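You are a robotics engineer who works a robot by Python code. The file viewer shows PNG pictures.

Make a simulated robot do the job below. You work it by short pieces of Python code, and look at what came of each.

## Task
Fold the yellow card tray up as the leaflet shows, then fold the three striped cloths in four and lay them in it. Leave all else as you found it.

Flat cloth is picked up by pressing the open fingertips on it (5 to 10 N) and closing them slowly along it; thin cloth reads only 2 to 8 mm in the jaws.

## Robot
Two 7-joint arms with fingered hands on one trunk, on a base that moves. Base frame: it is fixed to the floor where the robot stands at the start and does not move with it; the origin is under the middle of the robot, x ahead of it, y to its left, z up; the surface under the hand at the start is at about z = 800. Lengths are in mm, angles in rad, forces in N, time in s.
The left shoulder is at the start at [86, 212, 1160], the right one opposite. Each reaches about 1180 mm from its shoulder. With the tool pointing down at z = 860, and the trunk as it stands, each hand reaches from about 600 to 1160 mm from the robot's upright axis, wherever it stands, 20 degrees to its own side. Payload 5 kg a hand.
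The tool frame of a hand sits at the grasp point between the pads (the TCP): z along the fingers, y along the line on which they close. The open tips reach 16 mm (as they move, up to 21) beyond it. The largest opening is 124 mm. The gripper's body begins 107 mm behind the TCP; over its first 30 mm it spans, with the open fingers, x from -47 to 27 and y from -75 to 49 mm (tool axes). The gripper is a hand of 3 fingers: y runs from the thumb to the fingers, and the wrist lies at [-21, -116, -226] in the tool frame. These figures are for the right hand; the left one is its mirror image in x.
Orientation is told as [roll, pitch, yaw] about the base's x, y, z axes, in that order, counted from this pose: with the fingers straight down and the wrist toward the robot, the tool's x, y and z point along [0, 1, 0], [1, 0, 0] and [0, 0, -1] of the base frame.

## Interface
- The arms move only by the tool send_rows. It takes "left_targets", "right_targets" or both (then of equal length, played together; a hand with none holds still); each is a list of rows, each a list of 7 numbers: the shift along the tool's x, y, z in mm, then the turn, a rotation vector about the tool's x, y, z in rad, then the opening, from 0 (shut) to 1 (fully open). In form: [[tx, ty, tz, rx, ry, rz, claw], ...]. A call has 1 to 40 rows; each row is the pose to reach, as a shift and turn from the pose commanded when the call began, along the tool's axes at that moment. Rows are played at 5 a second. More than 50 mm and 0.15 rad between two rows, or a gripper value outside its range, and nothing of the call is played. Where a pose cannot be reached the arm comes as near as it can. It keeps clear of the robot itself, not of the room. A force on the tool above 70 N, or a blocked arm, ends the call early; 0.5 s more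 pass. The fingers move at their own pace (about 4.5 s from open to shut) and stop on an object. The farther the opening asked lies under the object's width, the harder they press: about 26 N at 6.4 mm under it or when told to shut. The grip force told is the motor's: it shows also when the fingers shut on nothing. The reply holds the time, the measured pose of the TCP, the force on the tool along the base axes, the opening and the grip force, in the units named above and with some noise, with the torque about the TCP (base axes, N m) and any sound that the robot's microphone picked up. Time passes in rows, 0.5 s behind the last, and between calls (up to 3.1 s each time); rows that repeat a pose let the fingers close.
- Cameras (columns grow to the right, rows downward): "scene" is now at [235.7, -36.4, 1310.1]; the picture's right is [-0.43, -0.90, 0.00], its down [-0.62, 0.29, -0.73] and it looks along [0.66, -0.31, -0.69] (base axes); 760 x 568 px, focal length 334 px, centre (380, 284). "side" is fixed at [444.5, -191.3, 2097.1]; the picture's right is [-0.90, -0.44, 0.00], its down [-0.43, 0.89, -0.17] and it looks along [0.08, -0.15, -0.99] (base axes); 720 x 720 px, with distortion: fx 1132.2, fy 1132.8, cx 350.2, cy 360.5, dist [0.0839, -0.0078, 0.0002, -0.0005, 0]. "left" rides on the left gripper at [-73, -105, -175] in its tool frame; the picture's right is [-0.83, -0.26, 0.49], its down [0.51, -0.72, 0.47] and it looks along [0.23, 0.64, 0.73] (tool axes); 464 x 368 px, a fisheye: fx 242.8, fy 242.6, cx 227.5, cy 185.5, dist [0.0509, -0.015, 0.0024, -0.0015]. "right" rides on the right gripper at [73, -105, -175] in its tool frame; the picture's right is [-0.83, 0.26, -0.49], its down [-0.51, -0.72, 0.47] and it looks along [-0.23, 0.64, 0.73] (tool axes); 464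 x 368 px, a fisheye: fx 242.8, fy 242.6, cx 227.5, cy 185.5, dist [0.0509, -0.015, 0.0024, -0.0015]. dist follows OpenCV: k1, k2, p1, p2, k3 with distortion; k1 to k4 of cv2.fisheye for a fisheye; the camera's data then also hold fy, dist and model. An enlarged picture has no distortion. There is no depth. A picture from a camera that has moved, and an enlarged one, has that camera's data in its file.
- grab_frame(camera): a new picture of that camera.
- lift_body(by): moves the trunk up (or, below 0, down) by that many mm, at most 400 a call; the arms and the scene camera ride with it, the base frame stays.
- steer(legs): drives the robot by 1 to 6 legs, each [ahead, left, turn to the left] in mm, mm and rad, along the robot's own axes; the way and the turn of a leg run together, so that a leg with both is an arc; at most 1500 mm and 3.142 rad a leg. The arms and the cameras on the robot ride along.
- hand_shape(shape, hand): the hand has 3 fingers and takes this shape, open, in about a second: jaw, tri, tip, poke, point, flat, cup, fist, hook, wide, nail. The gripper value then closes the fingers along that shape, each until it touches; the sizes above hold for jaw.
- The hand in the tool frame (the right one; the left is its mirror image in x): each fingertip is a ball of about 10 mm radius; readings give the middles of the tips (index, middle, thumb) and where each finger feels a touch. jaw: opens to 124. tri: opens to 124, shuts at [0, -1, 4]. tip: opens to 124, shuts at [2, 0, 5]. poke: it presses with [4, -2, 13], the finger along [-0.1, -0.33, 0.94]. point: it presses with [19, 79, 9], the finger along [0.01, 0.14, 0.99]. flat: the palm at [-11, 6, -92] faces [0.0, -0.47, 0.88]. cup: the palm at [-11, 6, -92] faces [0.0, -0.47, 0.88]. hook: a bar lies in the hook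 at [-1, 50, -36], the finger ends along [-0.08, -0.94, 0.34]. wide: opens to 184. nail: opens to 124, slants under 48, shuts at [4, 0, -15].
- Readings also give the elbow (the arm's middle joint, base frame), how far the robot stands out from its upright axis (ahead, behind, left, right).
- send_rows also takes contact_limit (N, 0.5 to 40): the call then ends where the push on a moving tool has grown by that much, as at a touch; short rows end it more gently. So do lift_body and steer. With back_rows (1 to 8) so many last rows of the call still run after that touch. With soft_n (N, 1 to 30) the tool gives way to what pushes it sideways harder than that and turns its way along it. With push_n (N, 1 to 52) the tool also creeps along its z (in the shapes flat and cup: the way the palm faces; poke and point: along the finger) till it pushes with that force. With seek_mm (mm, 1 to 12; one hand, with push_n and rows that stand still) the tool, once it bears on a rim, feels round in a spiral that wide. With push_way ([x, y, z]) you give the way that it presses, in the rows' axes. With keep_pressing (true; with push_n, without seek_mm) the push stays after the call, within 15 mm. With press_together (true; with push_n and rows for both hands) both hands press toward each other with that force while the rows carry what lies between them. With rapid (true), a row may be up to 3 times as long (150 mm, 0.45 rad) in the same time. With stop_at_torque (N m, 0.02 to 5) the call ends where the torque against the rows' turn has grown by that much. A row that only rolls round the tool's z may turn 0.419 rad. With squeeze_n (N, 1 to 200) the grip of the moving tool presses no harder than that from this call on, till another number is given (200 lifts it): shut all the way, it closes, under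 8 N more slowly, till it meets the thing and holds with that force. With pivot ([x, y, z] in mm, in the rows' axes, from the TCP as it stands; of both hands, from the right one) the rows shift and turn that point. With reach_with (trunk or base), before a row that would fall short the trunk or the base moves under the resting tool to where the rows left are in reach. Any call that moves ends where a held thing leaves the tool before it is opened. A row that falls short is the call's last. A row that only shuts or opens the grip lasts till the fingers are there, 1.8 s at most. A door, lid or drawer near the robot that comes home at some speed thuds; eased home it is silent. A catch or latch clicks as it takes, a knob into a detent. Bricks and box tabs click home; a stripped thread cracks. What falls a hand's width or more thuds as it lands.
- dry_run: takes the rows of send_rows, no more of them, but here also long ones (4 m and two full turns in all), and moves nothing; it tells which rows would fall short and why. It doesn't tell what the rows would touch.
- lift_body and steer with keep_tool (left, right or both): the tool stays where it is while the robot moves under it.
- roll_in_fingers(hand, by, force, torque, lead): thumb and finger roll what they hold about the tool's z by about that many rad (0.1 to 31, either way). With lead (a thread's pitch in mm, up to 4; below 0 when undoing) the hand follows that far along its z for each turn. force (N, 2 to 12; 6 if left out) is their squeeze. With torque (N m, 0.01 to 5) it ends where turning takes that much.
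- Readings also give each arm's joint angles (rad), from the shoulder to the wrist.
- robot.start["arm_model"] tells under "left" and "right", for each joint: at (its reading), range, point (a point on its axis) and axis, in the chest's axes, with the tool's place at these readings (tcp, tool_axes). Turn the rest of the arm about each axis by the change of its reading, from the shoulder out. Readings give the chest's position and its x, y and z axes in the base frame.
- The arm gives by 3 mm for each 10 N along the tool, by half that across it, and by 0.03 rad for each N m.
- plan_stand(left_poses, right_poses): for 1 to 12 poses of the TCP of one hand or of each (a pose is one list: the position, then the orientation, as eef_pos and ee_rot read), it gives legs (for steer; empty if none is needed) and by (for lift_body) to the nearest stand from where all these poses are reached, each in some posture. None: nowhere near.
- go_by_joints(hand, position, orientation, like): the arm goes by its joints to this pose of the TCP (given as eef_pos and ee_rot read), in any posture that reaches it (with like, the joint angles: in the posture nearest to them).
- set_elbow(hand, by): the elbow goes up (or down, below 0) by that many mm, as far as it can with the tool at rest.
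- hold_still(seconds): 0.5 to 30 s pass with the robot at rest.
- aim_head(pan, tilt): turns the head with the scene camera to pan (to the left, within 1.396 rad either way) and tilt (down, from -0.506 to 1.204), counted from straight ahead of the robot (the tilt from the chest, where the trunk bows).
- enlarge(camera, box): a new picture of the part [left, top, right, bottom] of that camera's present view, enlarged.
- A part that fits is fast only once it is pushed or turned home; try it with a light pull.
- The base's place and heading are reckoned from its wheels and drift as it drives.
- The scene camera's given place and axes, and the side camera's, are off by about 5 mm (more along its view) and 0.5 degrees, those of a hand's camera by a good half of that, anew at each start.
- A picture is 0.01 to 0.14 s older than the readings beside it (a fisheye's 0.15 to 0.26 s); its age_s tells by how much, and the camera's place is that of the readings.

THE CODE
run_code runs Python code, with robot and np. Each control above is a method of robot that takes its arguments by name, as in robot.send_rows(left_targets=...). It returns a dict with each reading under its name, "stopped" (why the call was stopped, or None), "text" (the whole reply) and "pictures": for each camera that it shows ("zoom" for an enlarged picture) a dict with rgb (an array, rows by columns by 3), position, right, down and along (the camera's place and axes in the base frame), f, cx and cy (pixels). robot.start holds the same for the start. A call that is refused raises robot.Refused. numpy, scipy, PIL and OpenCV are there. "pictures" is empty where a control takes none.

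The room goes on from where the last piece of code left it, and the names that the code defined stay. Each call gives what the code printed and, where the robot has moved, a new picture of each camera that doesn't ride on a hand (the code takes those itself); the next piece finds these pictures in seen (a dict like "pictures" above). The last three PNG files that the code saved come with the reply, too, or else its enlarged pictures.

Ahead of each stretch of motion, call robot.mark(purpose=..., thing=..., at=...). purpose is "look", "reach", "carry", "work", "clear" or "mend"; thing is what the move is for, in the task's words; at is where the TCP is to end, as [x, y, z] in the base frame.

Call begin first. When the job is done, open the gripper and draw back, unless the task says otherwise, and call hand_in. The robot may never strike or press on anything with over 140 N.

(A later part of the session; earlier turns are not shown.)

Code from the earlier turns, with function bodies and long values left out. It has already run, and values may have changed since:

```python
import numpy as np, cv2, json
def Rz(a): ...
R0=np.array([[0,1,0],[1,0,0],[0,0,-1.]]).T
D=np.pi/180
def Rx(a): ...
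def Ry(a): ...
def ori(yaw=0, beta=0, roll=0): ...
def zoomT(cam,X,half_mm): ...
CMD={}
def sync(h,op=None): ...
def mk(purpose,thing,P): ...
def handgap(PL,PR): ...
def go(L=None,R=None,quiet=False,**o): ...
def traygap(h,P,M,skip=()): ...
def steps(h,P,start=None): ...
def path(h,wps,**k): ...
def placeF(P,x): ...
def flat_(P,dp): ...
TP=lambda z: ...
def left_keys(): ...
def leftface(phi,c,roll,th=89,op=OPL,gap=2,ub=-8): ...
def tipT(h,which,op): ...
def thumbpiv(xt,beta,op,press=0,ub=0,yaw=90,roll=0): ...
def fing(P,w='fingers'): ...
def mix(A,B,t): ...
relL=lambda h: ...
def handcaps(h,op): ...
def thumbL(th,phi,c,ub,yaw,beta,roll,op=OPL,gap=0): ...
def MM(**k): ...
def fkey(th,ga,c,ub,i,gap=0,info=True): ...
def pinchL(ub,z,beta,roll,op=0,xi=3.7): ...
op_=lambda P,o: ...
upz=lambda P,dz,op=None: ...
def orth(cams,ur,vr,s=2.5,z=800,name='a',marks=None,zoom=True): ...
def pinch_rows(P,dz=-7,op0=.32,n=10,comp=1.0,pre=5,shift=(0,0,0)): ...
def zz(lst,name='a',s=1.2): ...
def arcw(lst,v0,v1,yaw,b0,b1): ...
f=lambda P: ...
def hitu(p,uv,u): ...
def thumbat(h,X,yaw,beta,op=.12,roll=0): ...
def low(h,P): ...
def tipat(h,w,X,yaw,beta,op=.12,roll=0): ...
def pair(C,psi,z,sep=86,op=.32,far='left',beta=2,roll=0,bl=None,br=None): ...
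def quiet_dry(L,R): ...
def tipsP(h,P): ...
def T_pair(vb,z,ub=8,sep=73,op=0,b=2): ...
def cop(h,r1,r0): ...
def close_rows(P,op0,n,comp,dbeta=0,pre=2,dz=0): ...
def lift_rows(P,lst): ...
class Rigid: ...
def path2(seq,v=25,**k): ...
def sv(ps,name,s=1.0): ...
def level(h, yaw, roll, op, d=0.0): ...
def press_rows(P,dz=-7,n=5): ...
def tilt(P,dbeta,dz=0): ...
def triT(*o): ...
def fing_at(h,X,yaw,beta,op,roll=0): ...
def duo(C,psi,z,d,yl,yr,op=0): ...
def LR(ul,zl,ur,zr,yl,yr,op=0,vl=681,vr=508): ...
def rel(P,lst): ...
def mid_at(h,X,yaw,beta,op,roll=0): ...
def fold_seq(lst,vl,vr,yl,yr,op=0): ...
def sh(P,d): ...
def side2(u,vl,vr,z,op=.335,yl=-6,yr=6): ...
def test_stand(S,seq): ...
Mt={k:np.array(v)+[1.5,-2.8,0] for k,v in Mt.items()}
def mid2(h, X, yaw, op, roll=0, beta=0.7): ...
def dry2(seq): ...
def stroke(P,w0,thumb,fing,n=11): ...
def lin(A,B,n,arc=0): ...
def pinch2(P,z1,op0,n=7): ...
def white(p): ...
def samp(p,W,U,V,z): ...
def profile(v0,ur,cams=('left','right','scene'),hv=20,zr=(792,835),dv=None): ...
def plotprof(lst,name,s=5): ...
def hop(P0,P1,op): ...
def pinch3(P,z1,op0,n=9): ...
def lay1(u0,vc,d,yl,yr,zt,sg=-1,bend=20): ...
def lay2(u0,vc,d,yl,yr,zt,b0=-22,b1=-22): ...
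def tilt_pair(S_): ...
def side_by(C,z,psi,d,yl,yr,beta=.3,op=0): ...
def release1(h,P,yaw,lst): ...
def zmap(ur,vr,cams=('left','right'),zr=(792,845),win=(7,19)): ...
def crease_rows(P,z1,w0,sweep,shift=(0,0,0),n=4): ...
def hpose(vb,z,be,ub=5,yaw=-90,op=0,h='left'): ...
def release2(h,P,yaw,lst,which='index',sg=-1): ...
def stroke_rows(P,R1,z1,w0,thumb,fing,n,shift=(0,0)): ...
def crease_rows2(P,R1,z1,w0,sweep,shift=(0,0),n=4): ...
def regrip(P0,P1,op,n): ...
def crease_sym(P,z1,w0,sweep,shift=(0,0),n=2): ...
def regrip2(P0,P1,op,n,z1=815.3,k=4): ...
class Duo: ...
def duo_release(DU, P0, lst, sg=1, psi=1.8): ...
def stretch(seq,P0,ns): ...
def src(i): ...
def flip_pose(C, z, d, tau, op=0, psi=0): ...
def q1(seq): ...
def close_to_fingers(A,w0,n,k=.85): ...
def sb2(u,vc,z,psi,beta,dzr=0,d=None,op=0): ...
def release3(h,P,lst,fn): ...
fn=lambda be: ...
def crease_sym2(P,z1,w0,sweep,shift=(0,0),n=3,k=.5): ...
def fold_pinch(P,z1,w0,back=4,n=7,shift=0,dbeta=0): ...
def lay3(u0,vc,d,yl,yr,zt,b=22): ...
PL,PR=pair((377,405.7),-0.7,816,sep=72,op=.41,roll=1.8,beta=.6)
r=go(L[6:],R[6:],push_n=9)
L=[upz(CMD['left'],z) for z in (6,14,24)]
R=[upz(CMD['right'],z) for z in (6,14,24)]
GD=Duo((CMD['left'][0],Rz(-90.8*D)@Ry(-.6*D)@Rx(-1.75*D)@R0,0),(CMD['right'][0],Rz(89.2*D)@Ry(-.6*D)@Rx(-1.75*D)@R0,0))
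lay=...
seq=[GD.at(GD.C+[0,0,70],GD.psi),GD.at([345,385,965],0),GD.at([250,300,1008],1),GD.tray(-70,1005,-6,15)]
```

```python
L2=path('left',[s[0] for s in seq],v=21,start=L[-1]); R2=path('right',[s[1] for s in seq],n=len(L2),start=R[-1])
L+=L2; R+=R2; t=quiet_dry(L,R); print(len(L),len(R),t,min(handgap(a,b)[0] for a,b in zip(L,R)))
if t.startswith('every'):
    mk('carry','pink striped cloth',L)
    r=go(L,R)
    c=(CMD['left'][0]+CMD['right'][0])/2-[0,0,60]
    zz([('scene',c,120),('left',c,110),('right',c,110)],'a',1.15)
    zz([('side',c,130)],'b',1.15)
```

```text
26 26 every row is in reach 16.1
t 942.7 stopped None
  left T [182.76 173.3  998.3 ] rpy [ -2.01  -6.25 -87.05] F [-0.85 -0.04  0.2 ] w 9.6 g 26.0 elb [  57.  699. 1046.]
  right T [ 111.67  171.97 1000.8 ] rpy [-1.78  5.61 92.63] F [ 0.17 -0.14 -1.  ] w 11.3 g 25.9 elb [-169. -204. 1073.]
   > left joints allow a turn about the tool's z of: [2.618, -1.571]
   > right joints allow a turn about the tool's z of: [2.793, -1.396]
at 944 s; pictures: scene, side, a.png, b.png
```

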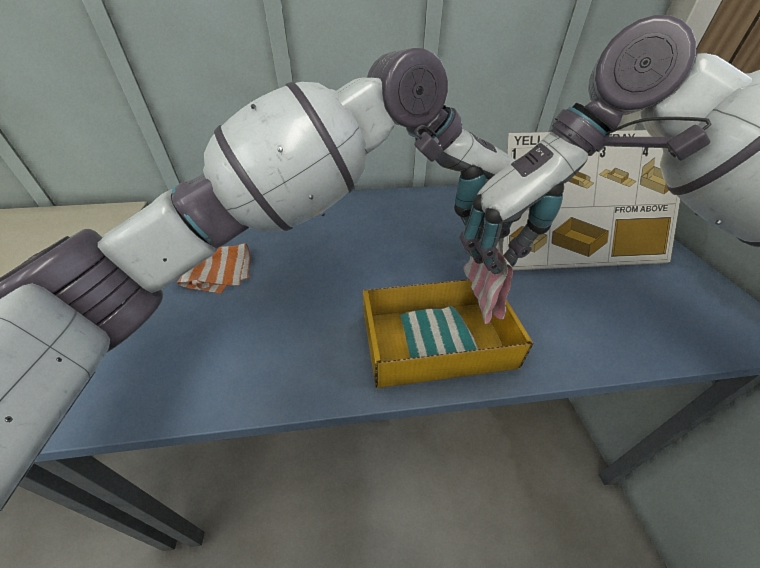

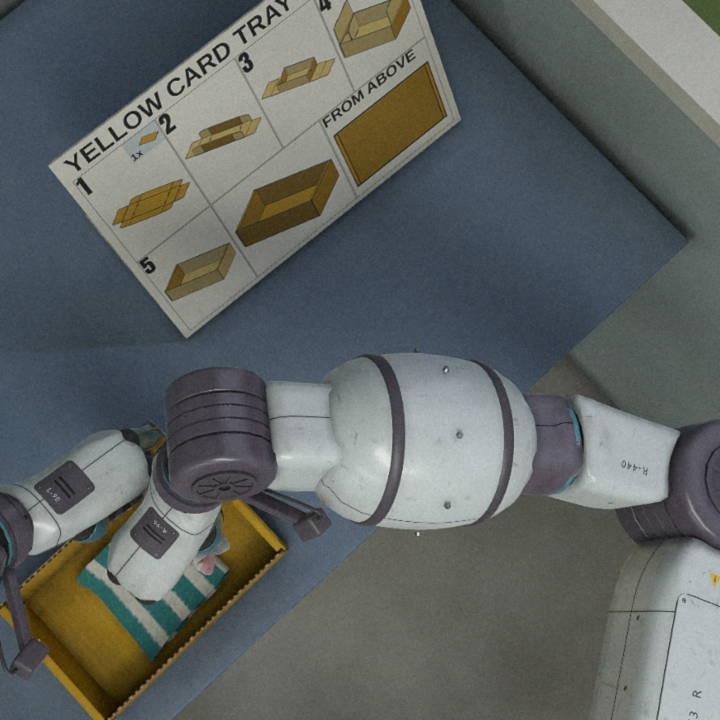

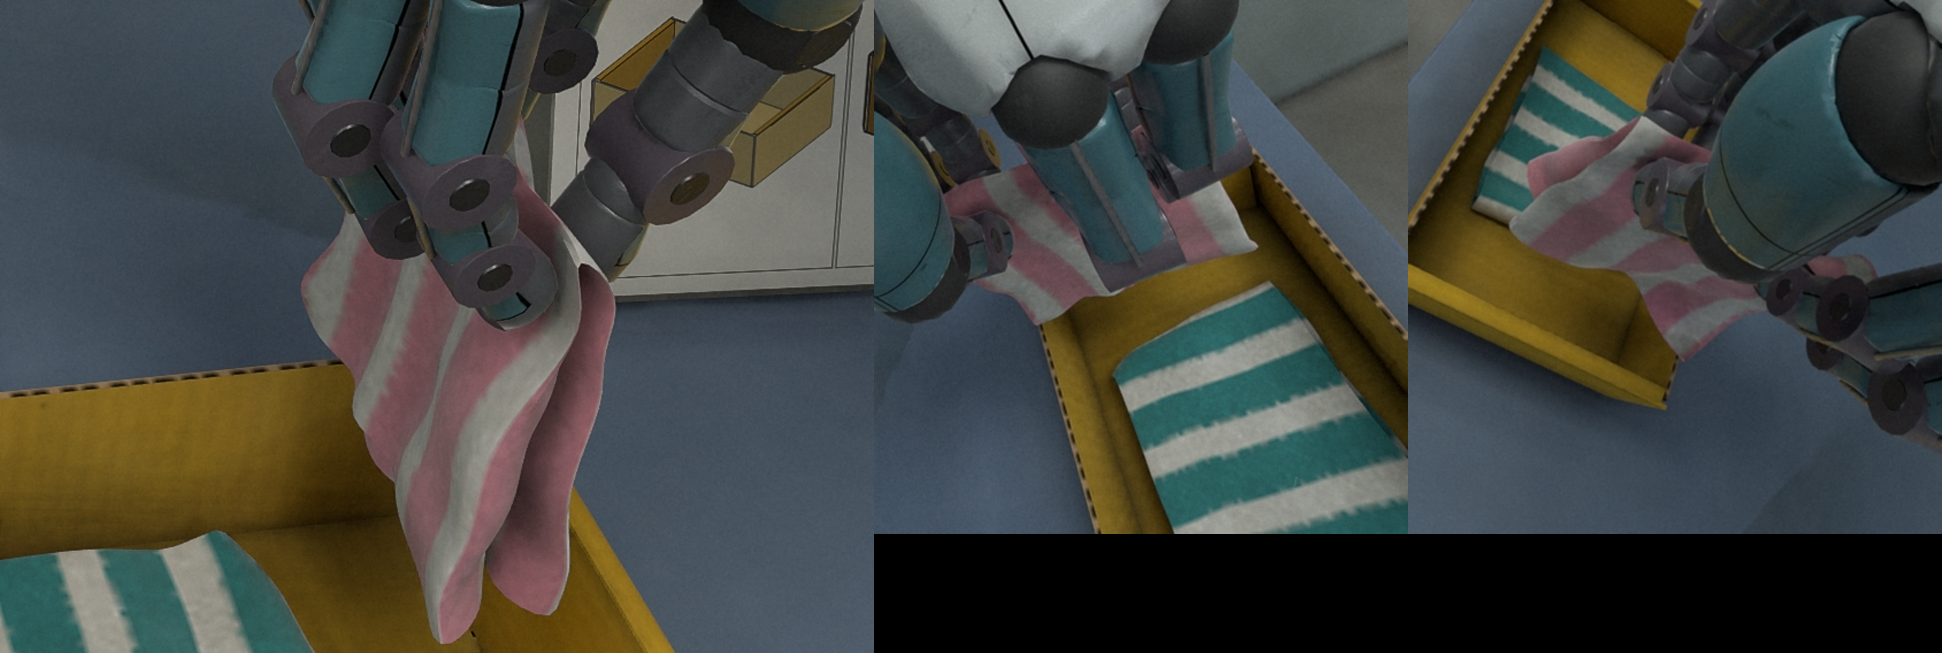

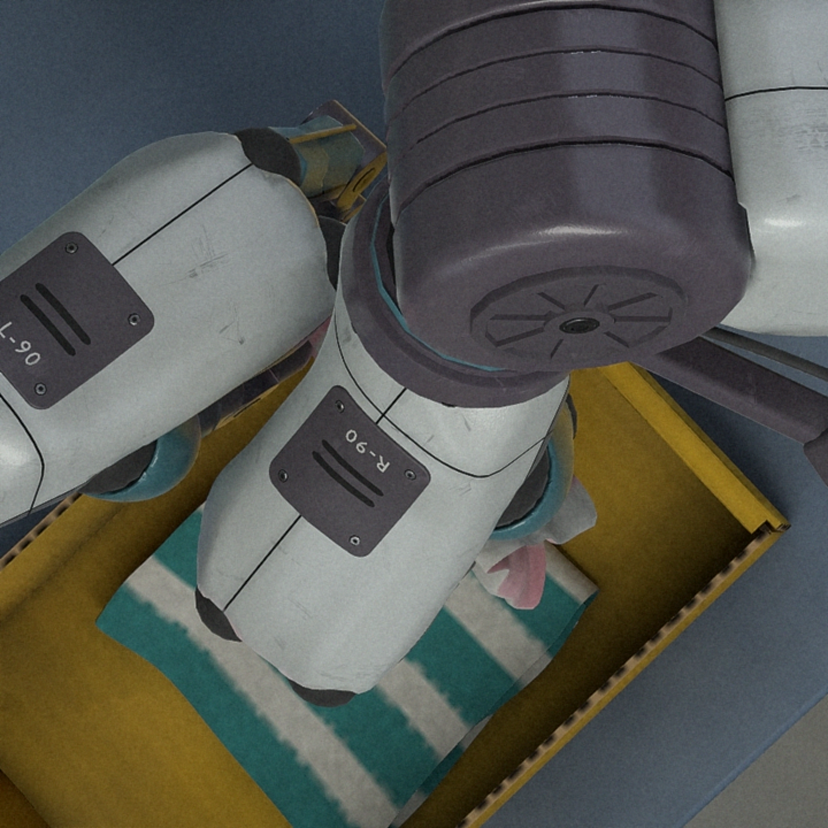

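```python
ps=zoomT('scene',c,120); pl_=zoomT('left',c,110); pr_=zoomT('right',c,110); pd=zoomT('side',c,130)
k=1.15
print('Lhalf near',triT((ps,np.array([443,642])/k),(pl_,np.array([1256-874,247])/k)))
print('Lhalf near',triT((ps,np.array([443,642])/k),(pr_,np.array([1530-1408,190])/k)),triT((ps,np.array([443,642])/k),(pd,np.array([528,606])/k)))
for px_ in ((395,480),(355,415),(372,455)): print('Lhalf far',px_,triT((ps,np.array(px_)/k),(pl_,np.array([1038-874,323])/k)))
print('Rhalf near',triT((ps,np.array([550,613])/k),(pr_,np.array([1512-1408,233])/k)),triT((ps,np.array([550,613])/k),(pd,np.array([595,522])/k)))
zz([('left',c+[40,0,-20],70),('right',c+[20,0,-20],80),('scene',c+[30,10,-20],60)],'a',1.1)
```

```text
Lhalf near (array([ 82.2, 186.1, 894.3]), [2.1, 2.1])
Lhalf near (array([ 88.5, 178.7, 885.4]), [1.0, 1.0]) (array([ 80.8, 187.7, 898.6]), [2.4, 2.4])
Lhalf far (395, 480) (array([246.3, 125.2, 780.1]), [10.0, 10.0])
Lhalf far (355, 415) (array([228.9, 151. , 831.4]), [5.5, 5.5])
Lhalf far (372, 455) (array([239.5, 136.9, 800.8]), [7.0, 7.0])
Rhalf near (array([ 88.8, 152.4, 893.9]), [0.2, 0.2]) (array([ 87. , 155.7, 897.7]), [1.5, 1.5])
at 944 s; pictures: a.png
```

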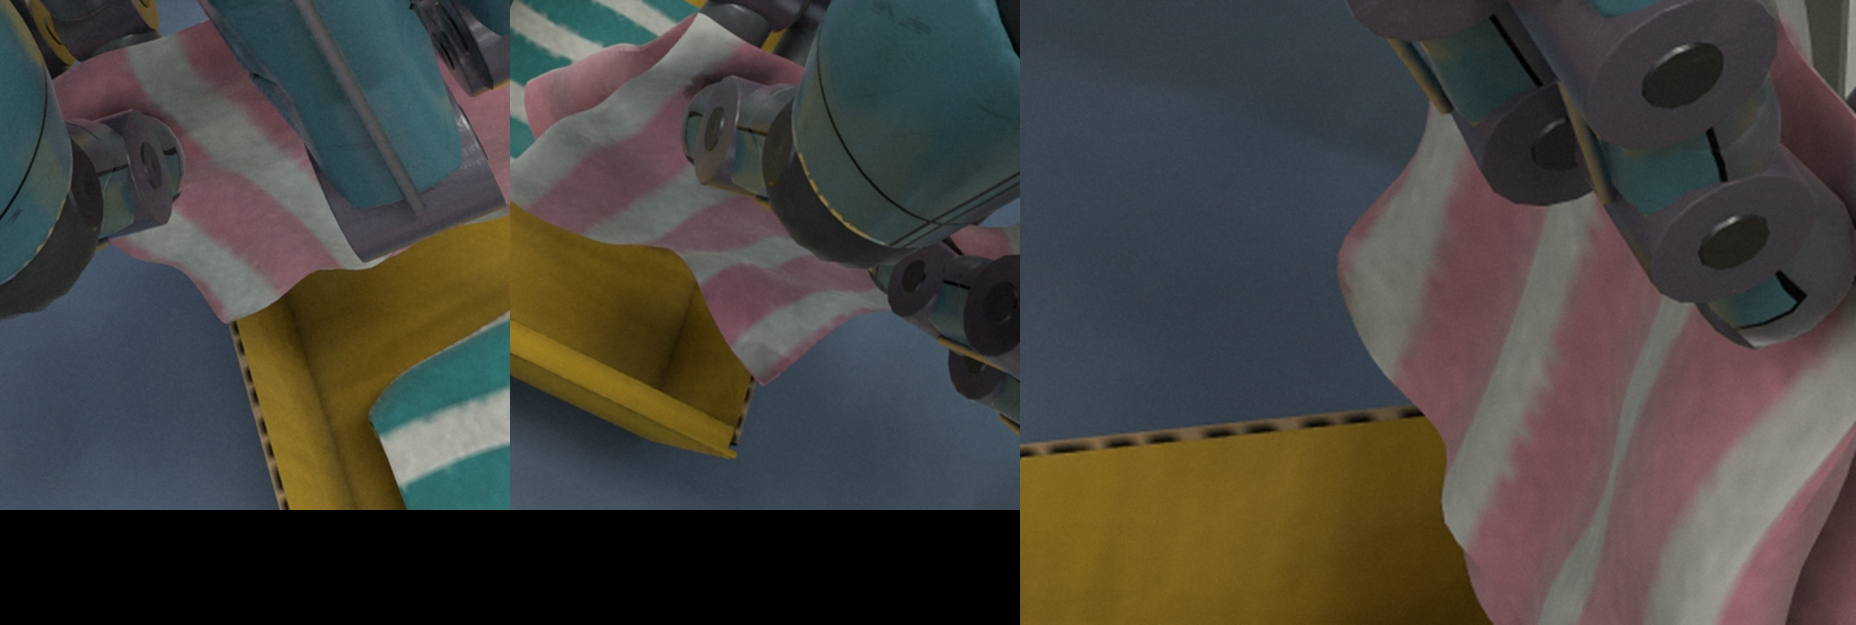

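```python
sync('left',0); sync('right',0)
PL_,PR_=CMD['left'],CMD['right']; C0=(PL_[0]+PR_[0])/2; d_=PL_[0]-PR_[0]; psi_=np.degrees(np.arctan2(d_[1],d_[0]))
Q=Rz(psi_*D)@Rx(6*D)@Rz(-psi_*D)
GD=Duo((PL_[0],Q@PL_[1],0),(PR_[0],Q@PR_[1],0)); print(GD.C,GD.psi,GD.sep)
lay=[GD.tray(-67,992,-8,2),GD.tray(-69,960,-12,1),GD.tray(-89,926,-18,1),GD.tray(-87,905,-22,1),GD.tray(-58,900,-24,1),GD.tray(-25,882,-22,1),GD.tray(8,856,-17,1),GD.tray(31,837,-12,1)]
L,R=path2(lay,v=13)
g=[min(traygap('left',a,Mt,skip=('floor',))[0],traygap('right',b,Mt,skip=('floor',))[0]) for a,b in zip(L,R)]; t=quiet_dry(L,R); print(len(L),len(R),t,g)
if t.startswith('every') and min(g)>5:
    mk('carry','pink striped cloth',L)
    r=go(L,R)
    zz([('scene',[129,243,815],140),('left',[129,230,812],110),('right',[129,220,812],110)],'a',1.15)
    zz([('side',[129,243,815],140)],'b',1.15)
```

```text
[147.22 172.64 999.55] 1.0750912067990803 71.10344576741687
21 21 every row is in reach [111.5, 109.0, 99.4, 85.9, 74.4, 64.6, 52.9, 41.2, 29.7, 30.0, 30.0, 28.0, 24.6, 21.2, 19.1, 16.7, 13.8, 13.3, 12.8, 12.4, 11.0]
t 948.3 stopped None
  left T [165.67 275.94 836.  ] rpy [ -2.06 -12.43 -86.48] F [-3.82 -0.22  0.5 ] w 2.3 g 26.0 elb [-25. 816. 934.]
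  right T [ 93.55 272.43 836.6 ] rpy [-1.38 11.97 93.49] F [ 2.93 -0.49 -1.  ] w 11.0 g 26.2 elb [-130. -153.  996.]
   > left joints allow a turn about the tool's z of: [2.618, -1.571]
   > right joints allow a turn about the tool's z of: [1.92, -1.396]
at 948 s; pictures: scene, side, a.png, b.png
```

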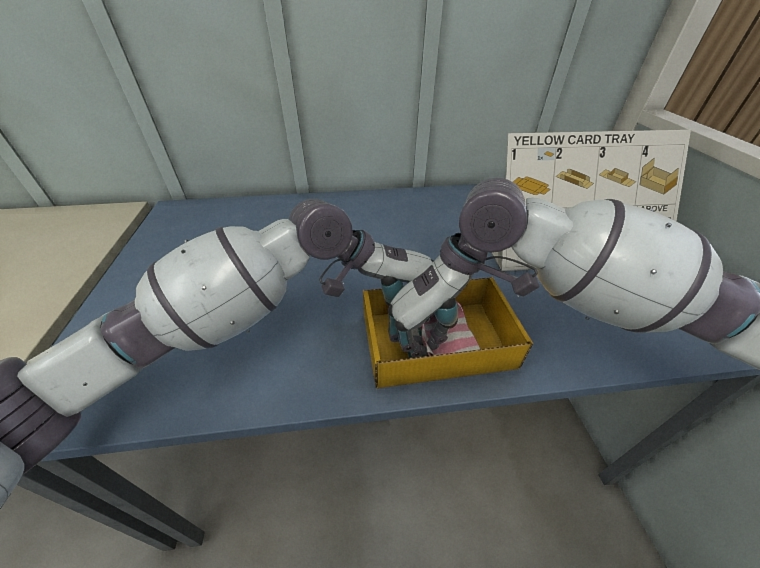

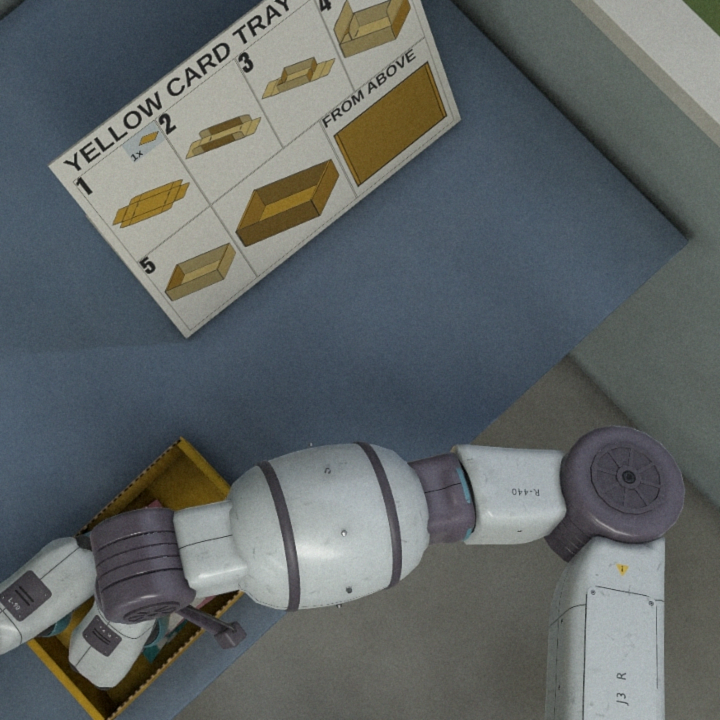

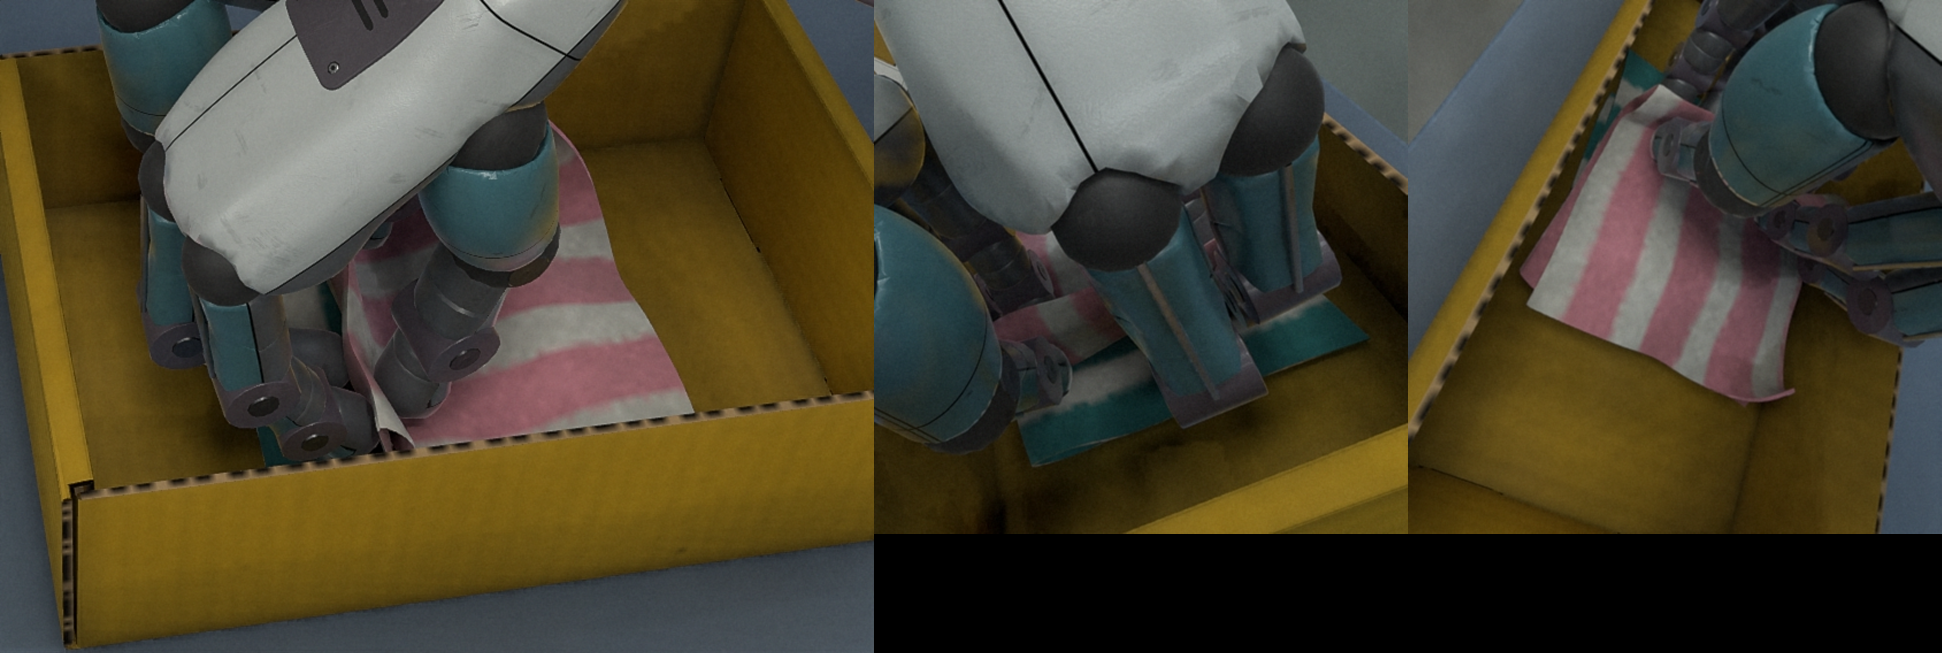

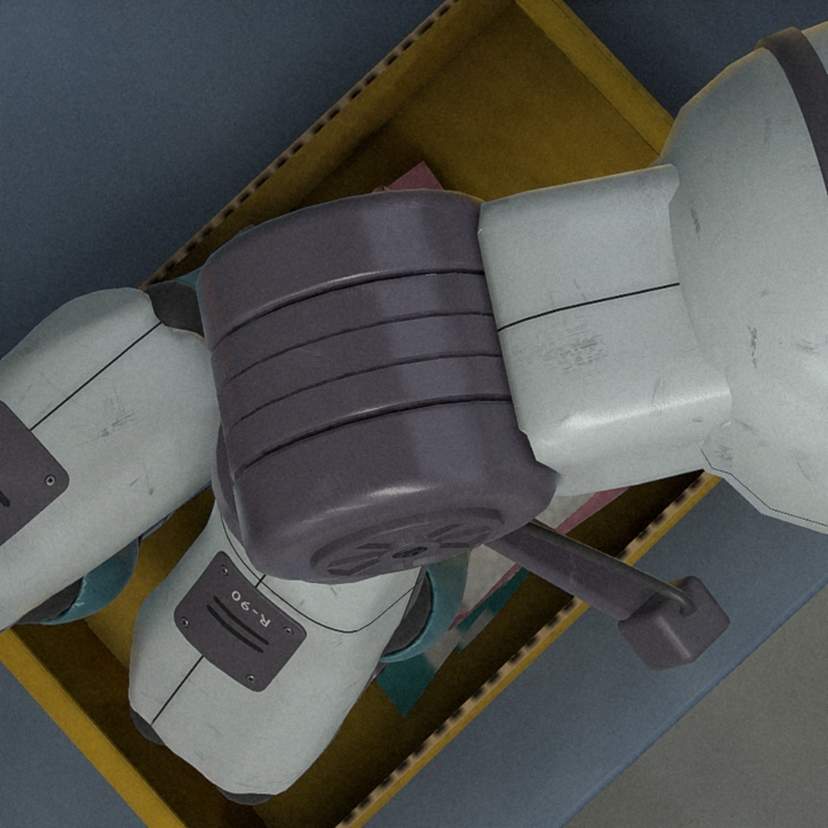

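```python
P0=(CMD['left'],CMD['right'])
lstL=[(0,0,.09,10),(0,0,.16,6),(1,0,.21,2),(5,0,.23,-3),(11,0,.23,-8),(14,5,.23,-9),(13,20,.24,-6),(8,40,.25,-2),(4,65,.26,0),(4,90,.26,0)]
lstR=[(0,0,.11,9),(0,0,.17,4),(1,0,.21,-2),(5,0,.23,-8),(11,0,.23,-13),(14,5,.23,-13),(13,20,.24,-8),(8,40,.25,-2),(4,65,.26,0),(4,90,.26,0)]
sL=[s[0] for s in duo_release(GD,P0,lstL,-1)]; sR=[s[1] for s in duo_release(GD,P0,lstR,-1)]
seq=list(zip(sL,sR))
for s in seq: print(handgap(*s)[0],traygap('left',s[0],Mt,('floor',)),traygap('right',s[1],Mt,('floor',)),[t.round() for t in tipsP('left',s[0])][::2],[t.round() for t in tipsP('right',s[1])][::2])
print(r['left_fingertips'],r['right_fingertips'])
```

```text
16.0 (10.9, 'thumb1', 'Lin') (8.1, 'middle0', 'Lin') [array([157., 261., 836.]), array([163., 293., 831.])] [array([ 84., 292., 830.]), array([ 94., 258., 837.])]
16.5 (12.3, 'middle1', 'far') (6.6, 'middle0', 'Lin') [array([157., 261., 836.]), array([163., 302., 832.])] [array([ 83., 300., 833.]), array([ 94., 258., 837.])]
17.8 (12.1, 'middle0', 'far') (10.4, 'middle0', 'Ltop') [array([157., 262., 836.]), array([162., 309., 835.])] [array([ 83., 306., 837.]), array([ 94., 260., 837.])]
17.7 (11.2, 'middle0', 'far') (14.2, 'middle1', 'Ltop') [array([156., 266., 836.]), array([162., 315., 839.])] [array([ 83., 312., 842.]), array([ 94., 264., 837.])]
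17.8 (10.4, 'middle0', 'far') (13.9, 'middle1', 'Ltop') [array([156., 272., 836.]), array([162., 321., 843.])] [array([ 83., 317., 847.]), array([ 94., 270., 837.])]
17.7 (11.4, 'middle0', 'far') (12.4, 'middle1', 'Lin') [array([156., 275., 841.]), array([162., 324., 849.])] [array([ 82., 320., 852.]), array([ 94., 272., 842.])]
16.5 (13.0, 'middle1', 'far') (12.6, 'middle1', 'Lin') [array([156., 274., 856.]), array([162., 324., 862.])] [array([ 82., 321., 862.]), array([ 94., 272., 857.])]
15.7 (17.1, 'middle1', 'far') (20.1, 'middle1', 'Lin') [array([156., 269., 876.]), array([162., 321., 878.])] [array([ 82., 317., 877.]), array([ 94., 266., 877.])]
15.7 (29.2, 'middle2', 'far') (35.9, 'index2', 'near') [array([156., 265., 901.]), array([162., 318., 902.])] [array([ 83., 315., 901.]), array([ 94., 262., 902.])]
15.7 (49.1, 'middle2', 'far') (53.9, 'index2', 'near') [array([156., 265., 926.]), array([162., 318., 926.])] [array([ 83., 315., 926.]), array([ 94., 262., 927.])]
[[-6.8, 13.2, 5.1], [16.6, 11.6, 5.1], [-1.5, -9.1, 2.9]] [[8.0, 12.0, 2.5], [-15.3, 14.3, 2.9], [1.1, -8.5, 1.9]]
at 948 s; pictures: none, as the robot has not moved
```

```python
lstL=[(0,0,.09,10),(0,0,.16,6),(1,0,.20,2),(6,-2,.21,-4),(14,-4,.20,-11),(23,-5,.19,-16),(25,3,.19,-16),(20,20,.2,-9),(10,42,.22,-2),(4,66,.24,0),(4,92,.24,0)]
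lstR=[(0,0,.11,9),(0,0,.17,4),(1,0,.20,-2),(6,-2,.21,-9),(14,-4,.20,-15),(23,-5,.19,-20),(25,3,.19,-19),(20,20,.2,-10),(10,42,.22,-2),(4,66,.24,0),(4,92,.24,0)]
sL=[s[0] for s in duo_release(GD,P0,lstL,-1)]; sR=[s[1] for s in duo_release(GD,P0,lstR,-1)]
seq=list(zip(sL,sR))
L,R=stretch(seq,P0,[2,2,1,1,1,1,1,2,2,1,1])
gL=[traygap('left',p,Mt,('floor',))[0] for p in L]; gR=[traygap('right',p,Mt,('floor',))[0] for p in R]; hg=min(handgap(a,b)[0] for a,b in zip(L,R)); t=quiet_dry(L,R)
print(gL,gR,hg,t,steps('left',L),steps('right',R))
if min(gL+gR)>4 and hg>8 and t.startswith('every'):
    mk('clear','pink striped cloth',L); r=go(L,R)
    zz([('scene',[129,243,815],140),('left',[129,240,812],110),('right',[129,240,812],110)],'a',1.15)
    zz([('side',[129,243,815],140)],'b',1.15)
```

```text
[10.8, 10.9, 11.8, 12.3, 12.1, 10.5, 10.1, 10.1, 10.1, 12.3, 12.9, 13.6, 17.9, 29.9, 50.9] [10.5, 8.1, 7.1, 6.6, 11.0, 15.4, 14.7, 11.6, 9.9, 10.2, 11.0, 16.1, 22.0, 36.5, 55.6] 15.7 every row is in reach (np.float64(26.0), np.float64(0.12217304763960304)) (np.float64(26.0), np.float64(0.122173047639603))
t 951.8 stopped None
  left T [164.66 290.52 931.2 ] rpy [ -1.49  -0.4  -86.53] F [-0.04  0.09  0.  ] w 29.0 g 0.1 elb [  21.  797. 1015.]
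  right T [ 92.27 287.65 932.5 ] rpy [-2.12 -0.4  93.43] F [-0.2 -0.3 -0.2] w 29.0 g 0.1 elb [-137. -169. 1023.]
   > left joints allow a turn about the tool's z of: [2.618, -1.571]
   > right joints allow a turn about the tool's z of: [2.793, -1.396]
at 952 s; pictures: scene, side, a.png, b.png
```

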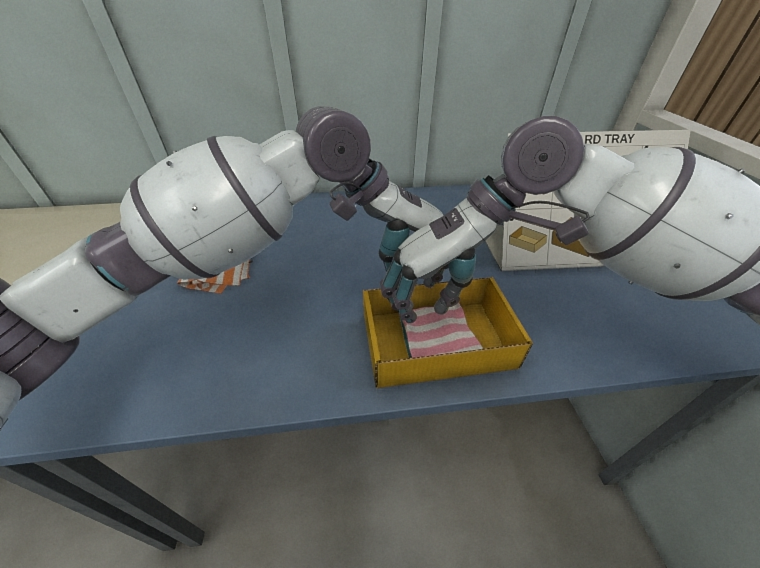

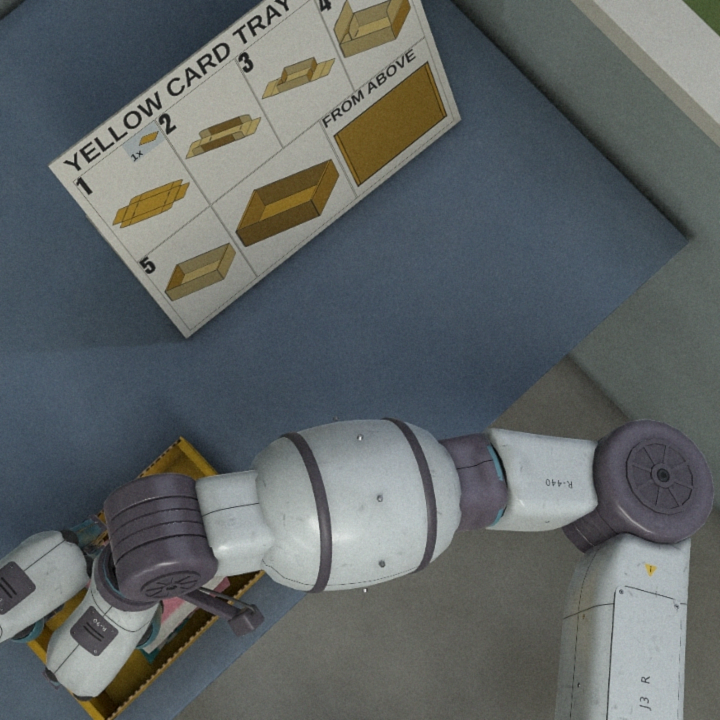

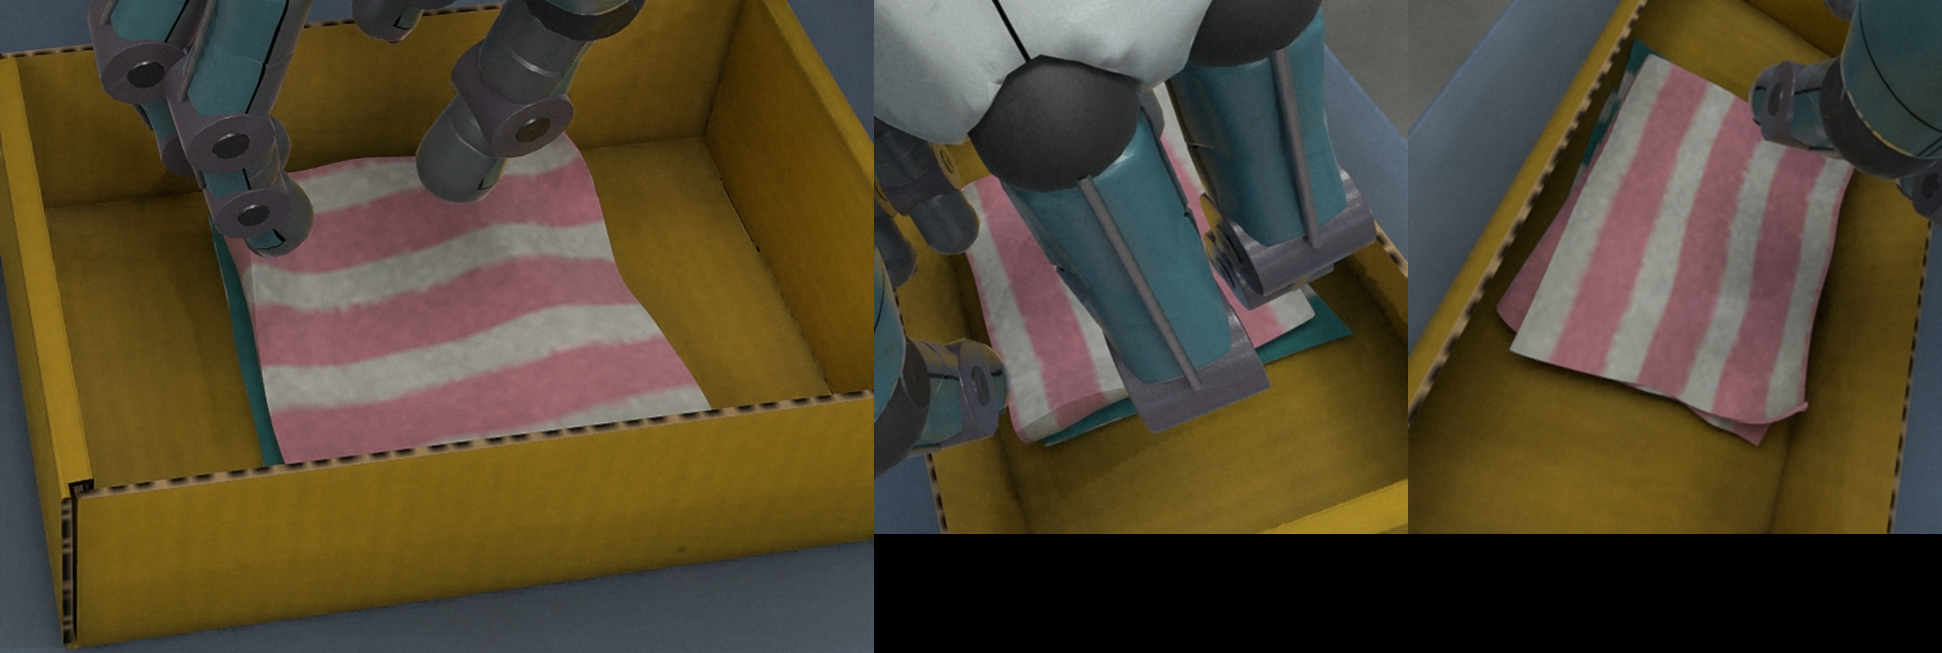

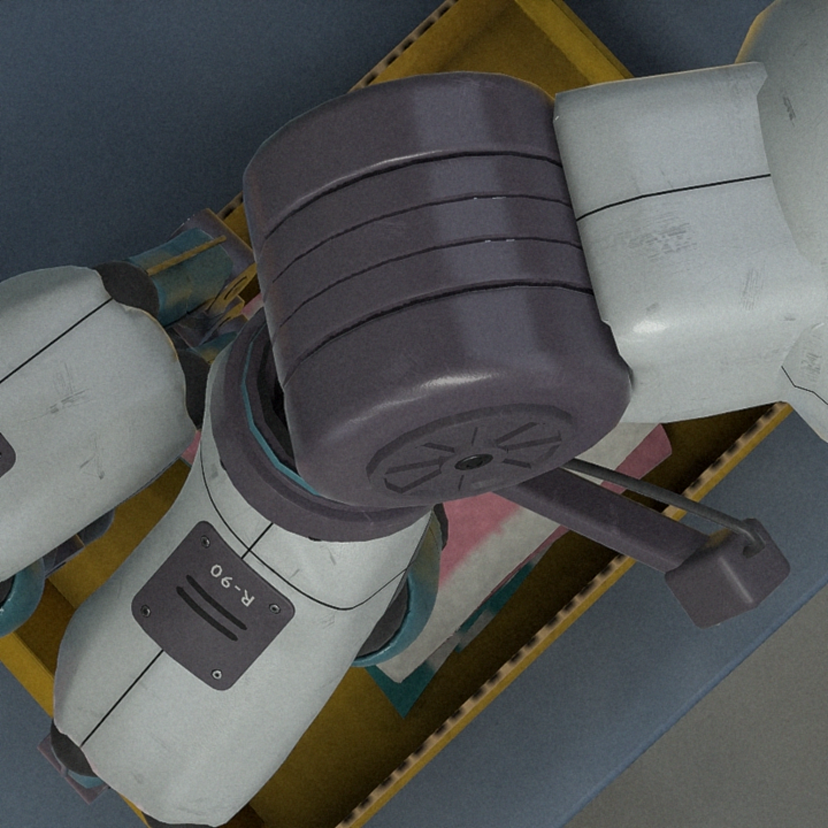

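```python
PL=mid_at('left',[452,660,895],-20,.5,.3); PR=(np.array([392,520,880.]),ori(90,.6,0),.2)
seq=[((np.array([215,375,945.]),ori(-80,.4,-1),.25),(np.array([125,320,945.]),ori(92,.4,-1),.23)),
     ((np.array([370,570,930.]),ori(-45,.5,0),.28),(np.array([285,430,925.]),ori(90,.6,0),.21)),(PL,PR)]
L,R=path2(seq,v=34); g=[handgap(a,b)[0] for a,b in zip(L,R)]; t=quiet_dry(L,R); print(len(L),np.round(g),t,handgap(PL,PR))
print(min(min(traygap('left',a,Mt)[0],traygap('right',b,Mt)[0]) for a,b in zip(L,R)))
if min(g)>12 and t.startswith('every'):
    mk('mend','orange striped cloth',L)
    r=go(L,R)
    zz([('scene',[380,690,810],120),('left',[385,690,810],110),('right',[385,690,810],110)],'a',1.15)
    orth(['scene','left','right'],(280,500),(590,810),s=2.7,z=803,name='b')
    zz([('side',[129,243,815],140),('scene',[129,243,815],140)],'c',1.15)
```

```text
17 [15. 15. 12.  8.  5.  6. 10. 18. 25. 32. 39. 45. 52. 59. 65. 70. 70.] every row is in reach (np.float64(70.0), 'thumb2', 'middle0')
49.7
at 952 s; pictures: scene, side
```

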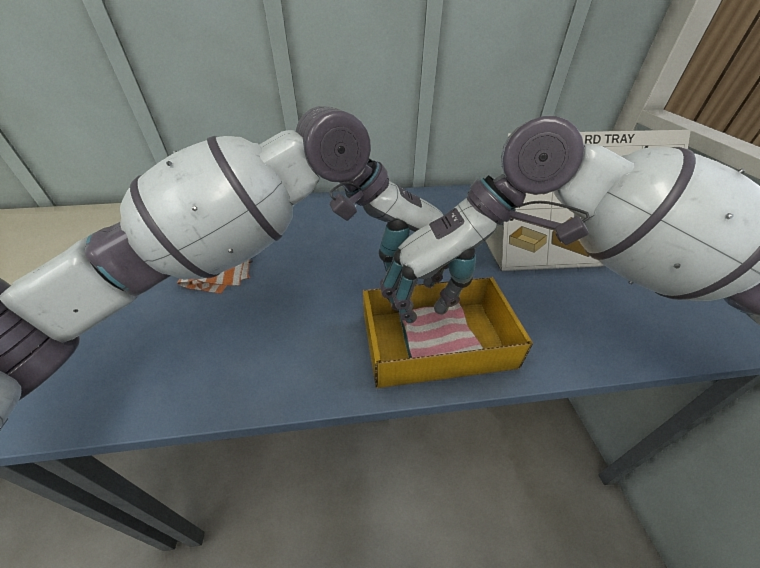

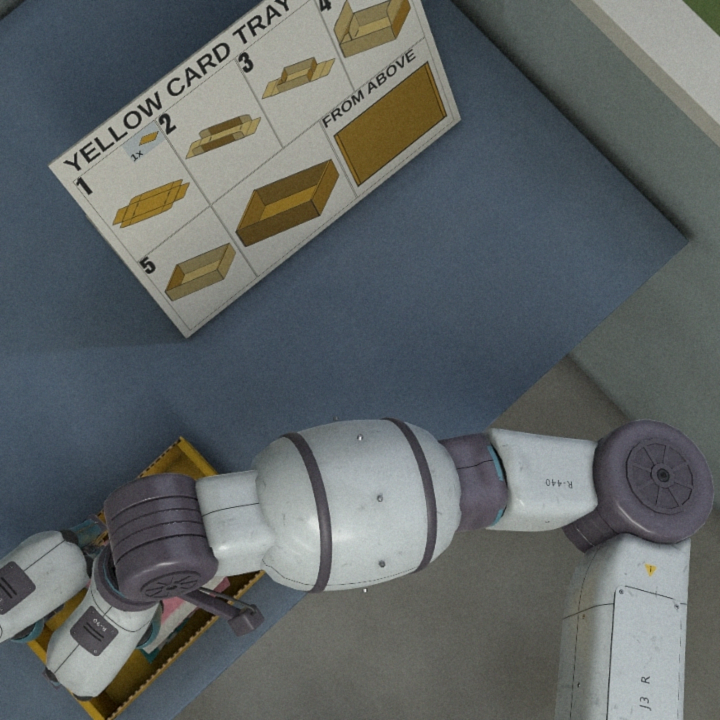

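```python
seq=[((np.array([235,365,945.]),ori(-85,.4,-1),.25),(np.array([120,310,945.]),ori(92,.4,-1),.23)),
     ((np.array([385,570,930.]),ori(-50,.5,0),.28),(np.array([275,420,925.]),ori(90,.6,0),.21)),(PL,PR)]
L,R=path2(seq,v=34); g=[handgap(a,b)[0] for a,b in zip(L,R)]; t=quiet_dry(L,R); print(len(L),np.round(g),t,handgap(PL,PR))
if min(g)>12 and t.startswith('every'):
    mk('mend','orange striped cloth',L)
    r=go(L,R)
    zz([('scene',[380,690,810],120),('left',[385,690,810],110),('right',[385,690,810],110)],'a',1.15)
    orth(['scene','left','right'],(280,500),(590,810),s=2.7,z=803,name='b')
    zz([('side',[129,243,815],140),('scene',[129,243,815],140)],'c',1.15)
```

```text
18 [18. 22. 24. 24. 24. 26. 31. 38. 47. 56. 62. 66. 70. 72. 73. 74. 72. 70.] every row is in reach (np.float64(70.0), 'thumb2', 'middle0')
t 955.8 stopped None
  left T [455.55 659.12 899.1 ] rpy [ -0.11  -0.8  -20.36] F [-0.32 -0.03  0.1 ] w 36.0 g 0.0 elb [ -38.  916. 1044.]
  right T [390.69 521.26 878.7 ] rpy [ 0.11 -0.29 90.45] F [-0.45  0.03 -0.6 ] w 24.6 g 0.1 elb [  56.  152. 1037.]
   > left joints allow a turn about the tool's z of: [1.396, -2.618]
   > right joints allow a turn about the tool's z of: [2.269, -0.698]
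at 956 s; pictures: scene, side, a.png, b.png, c.png
```

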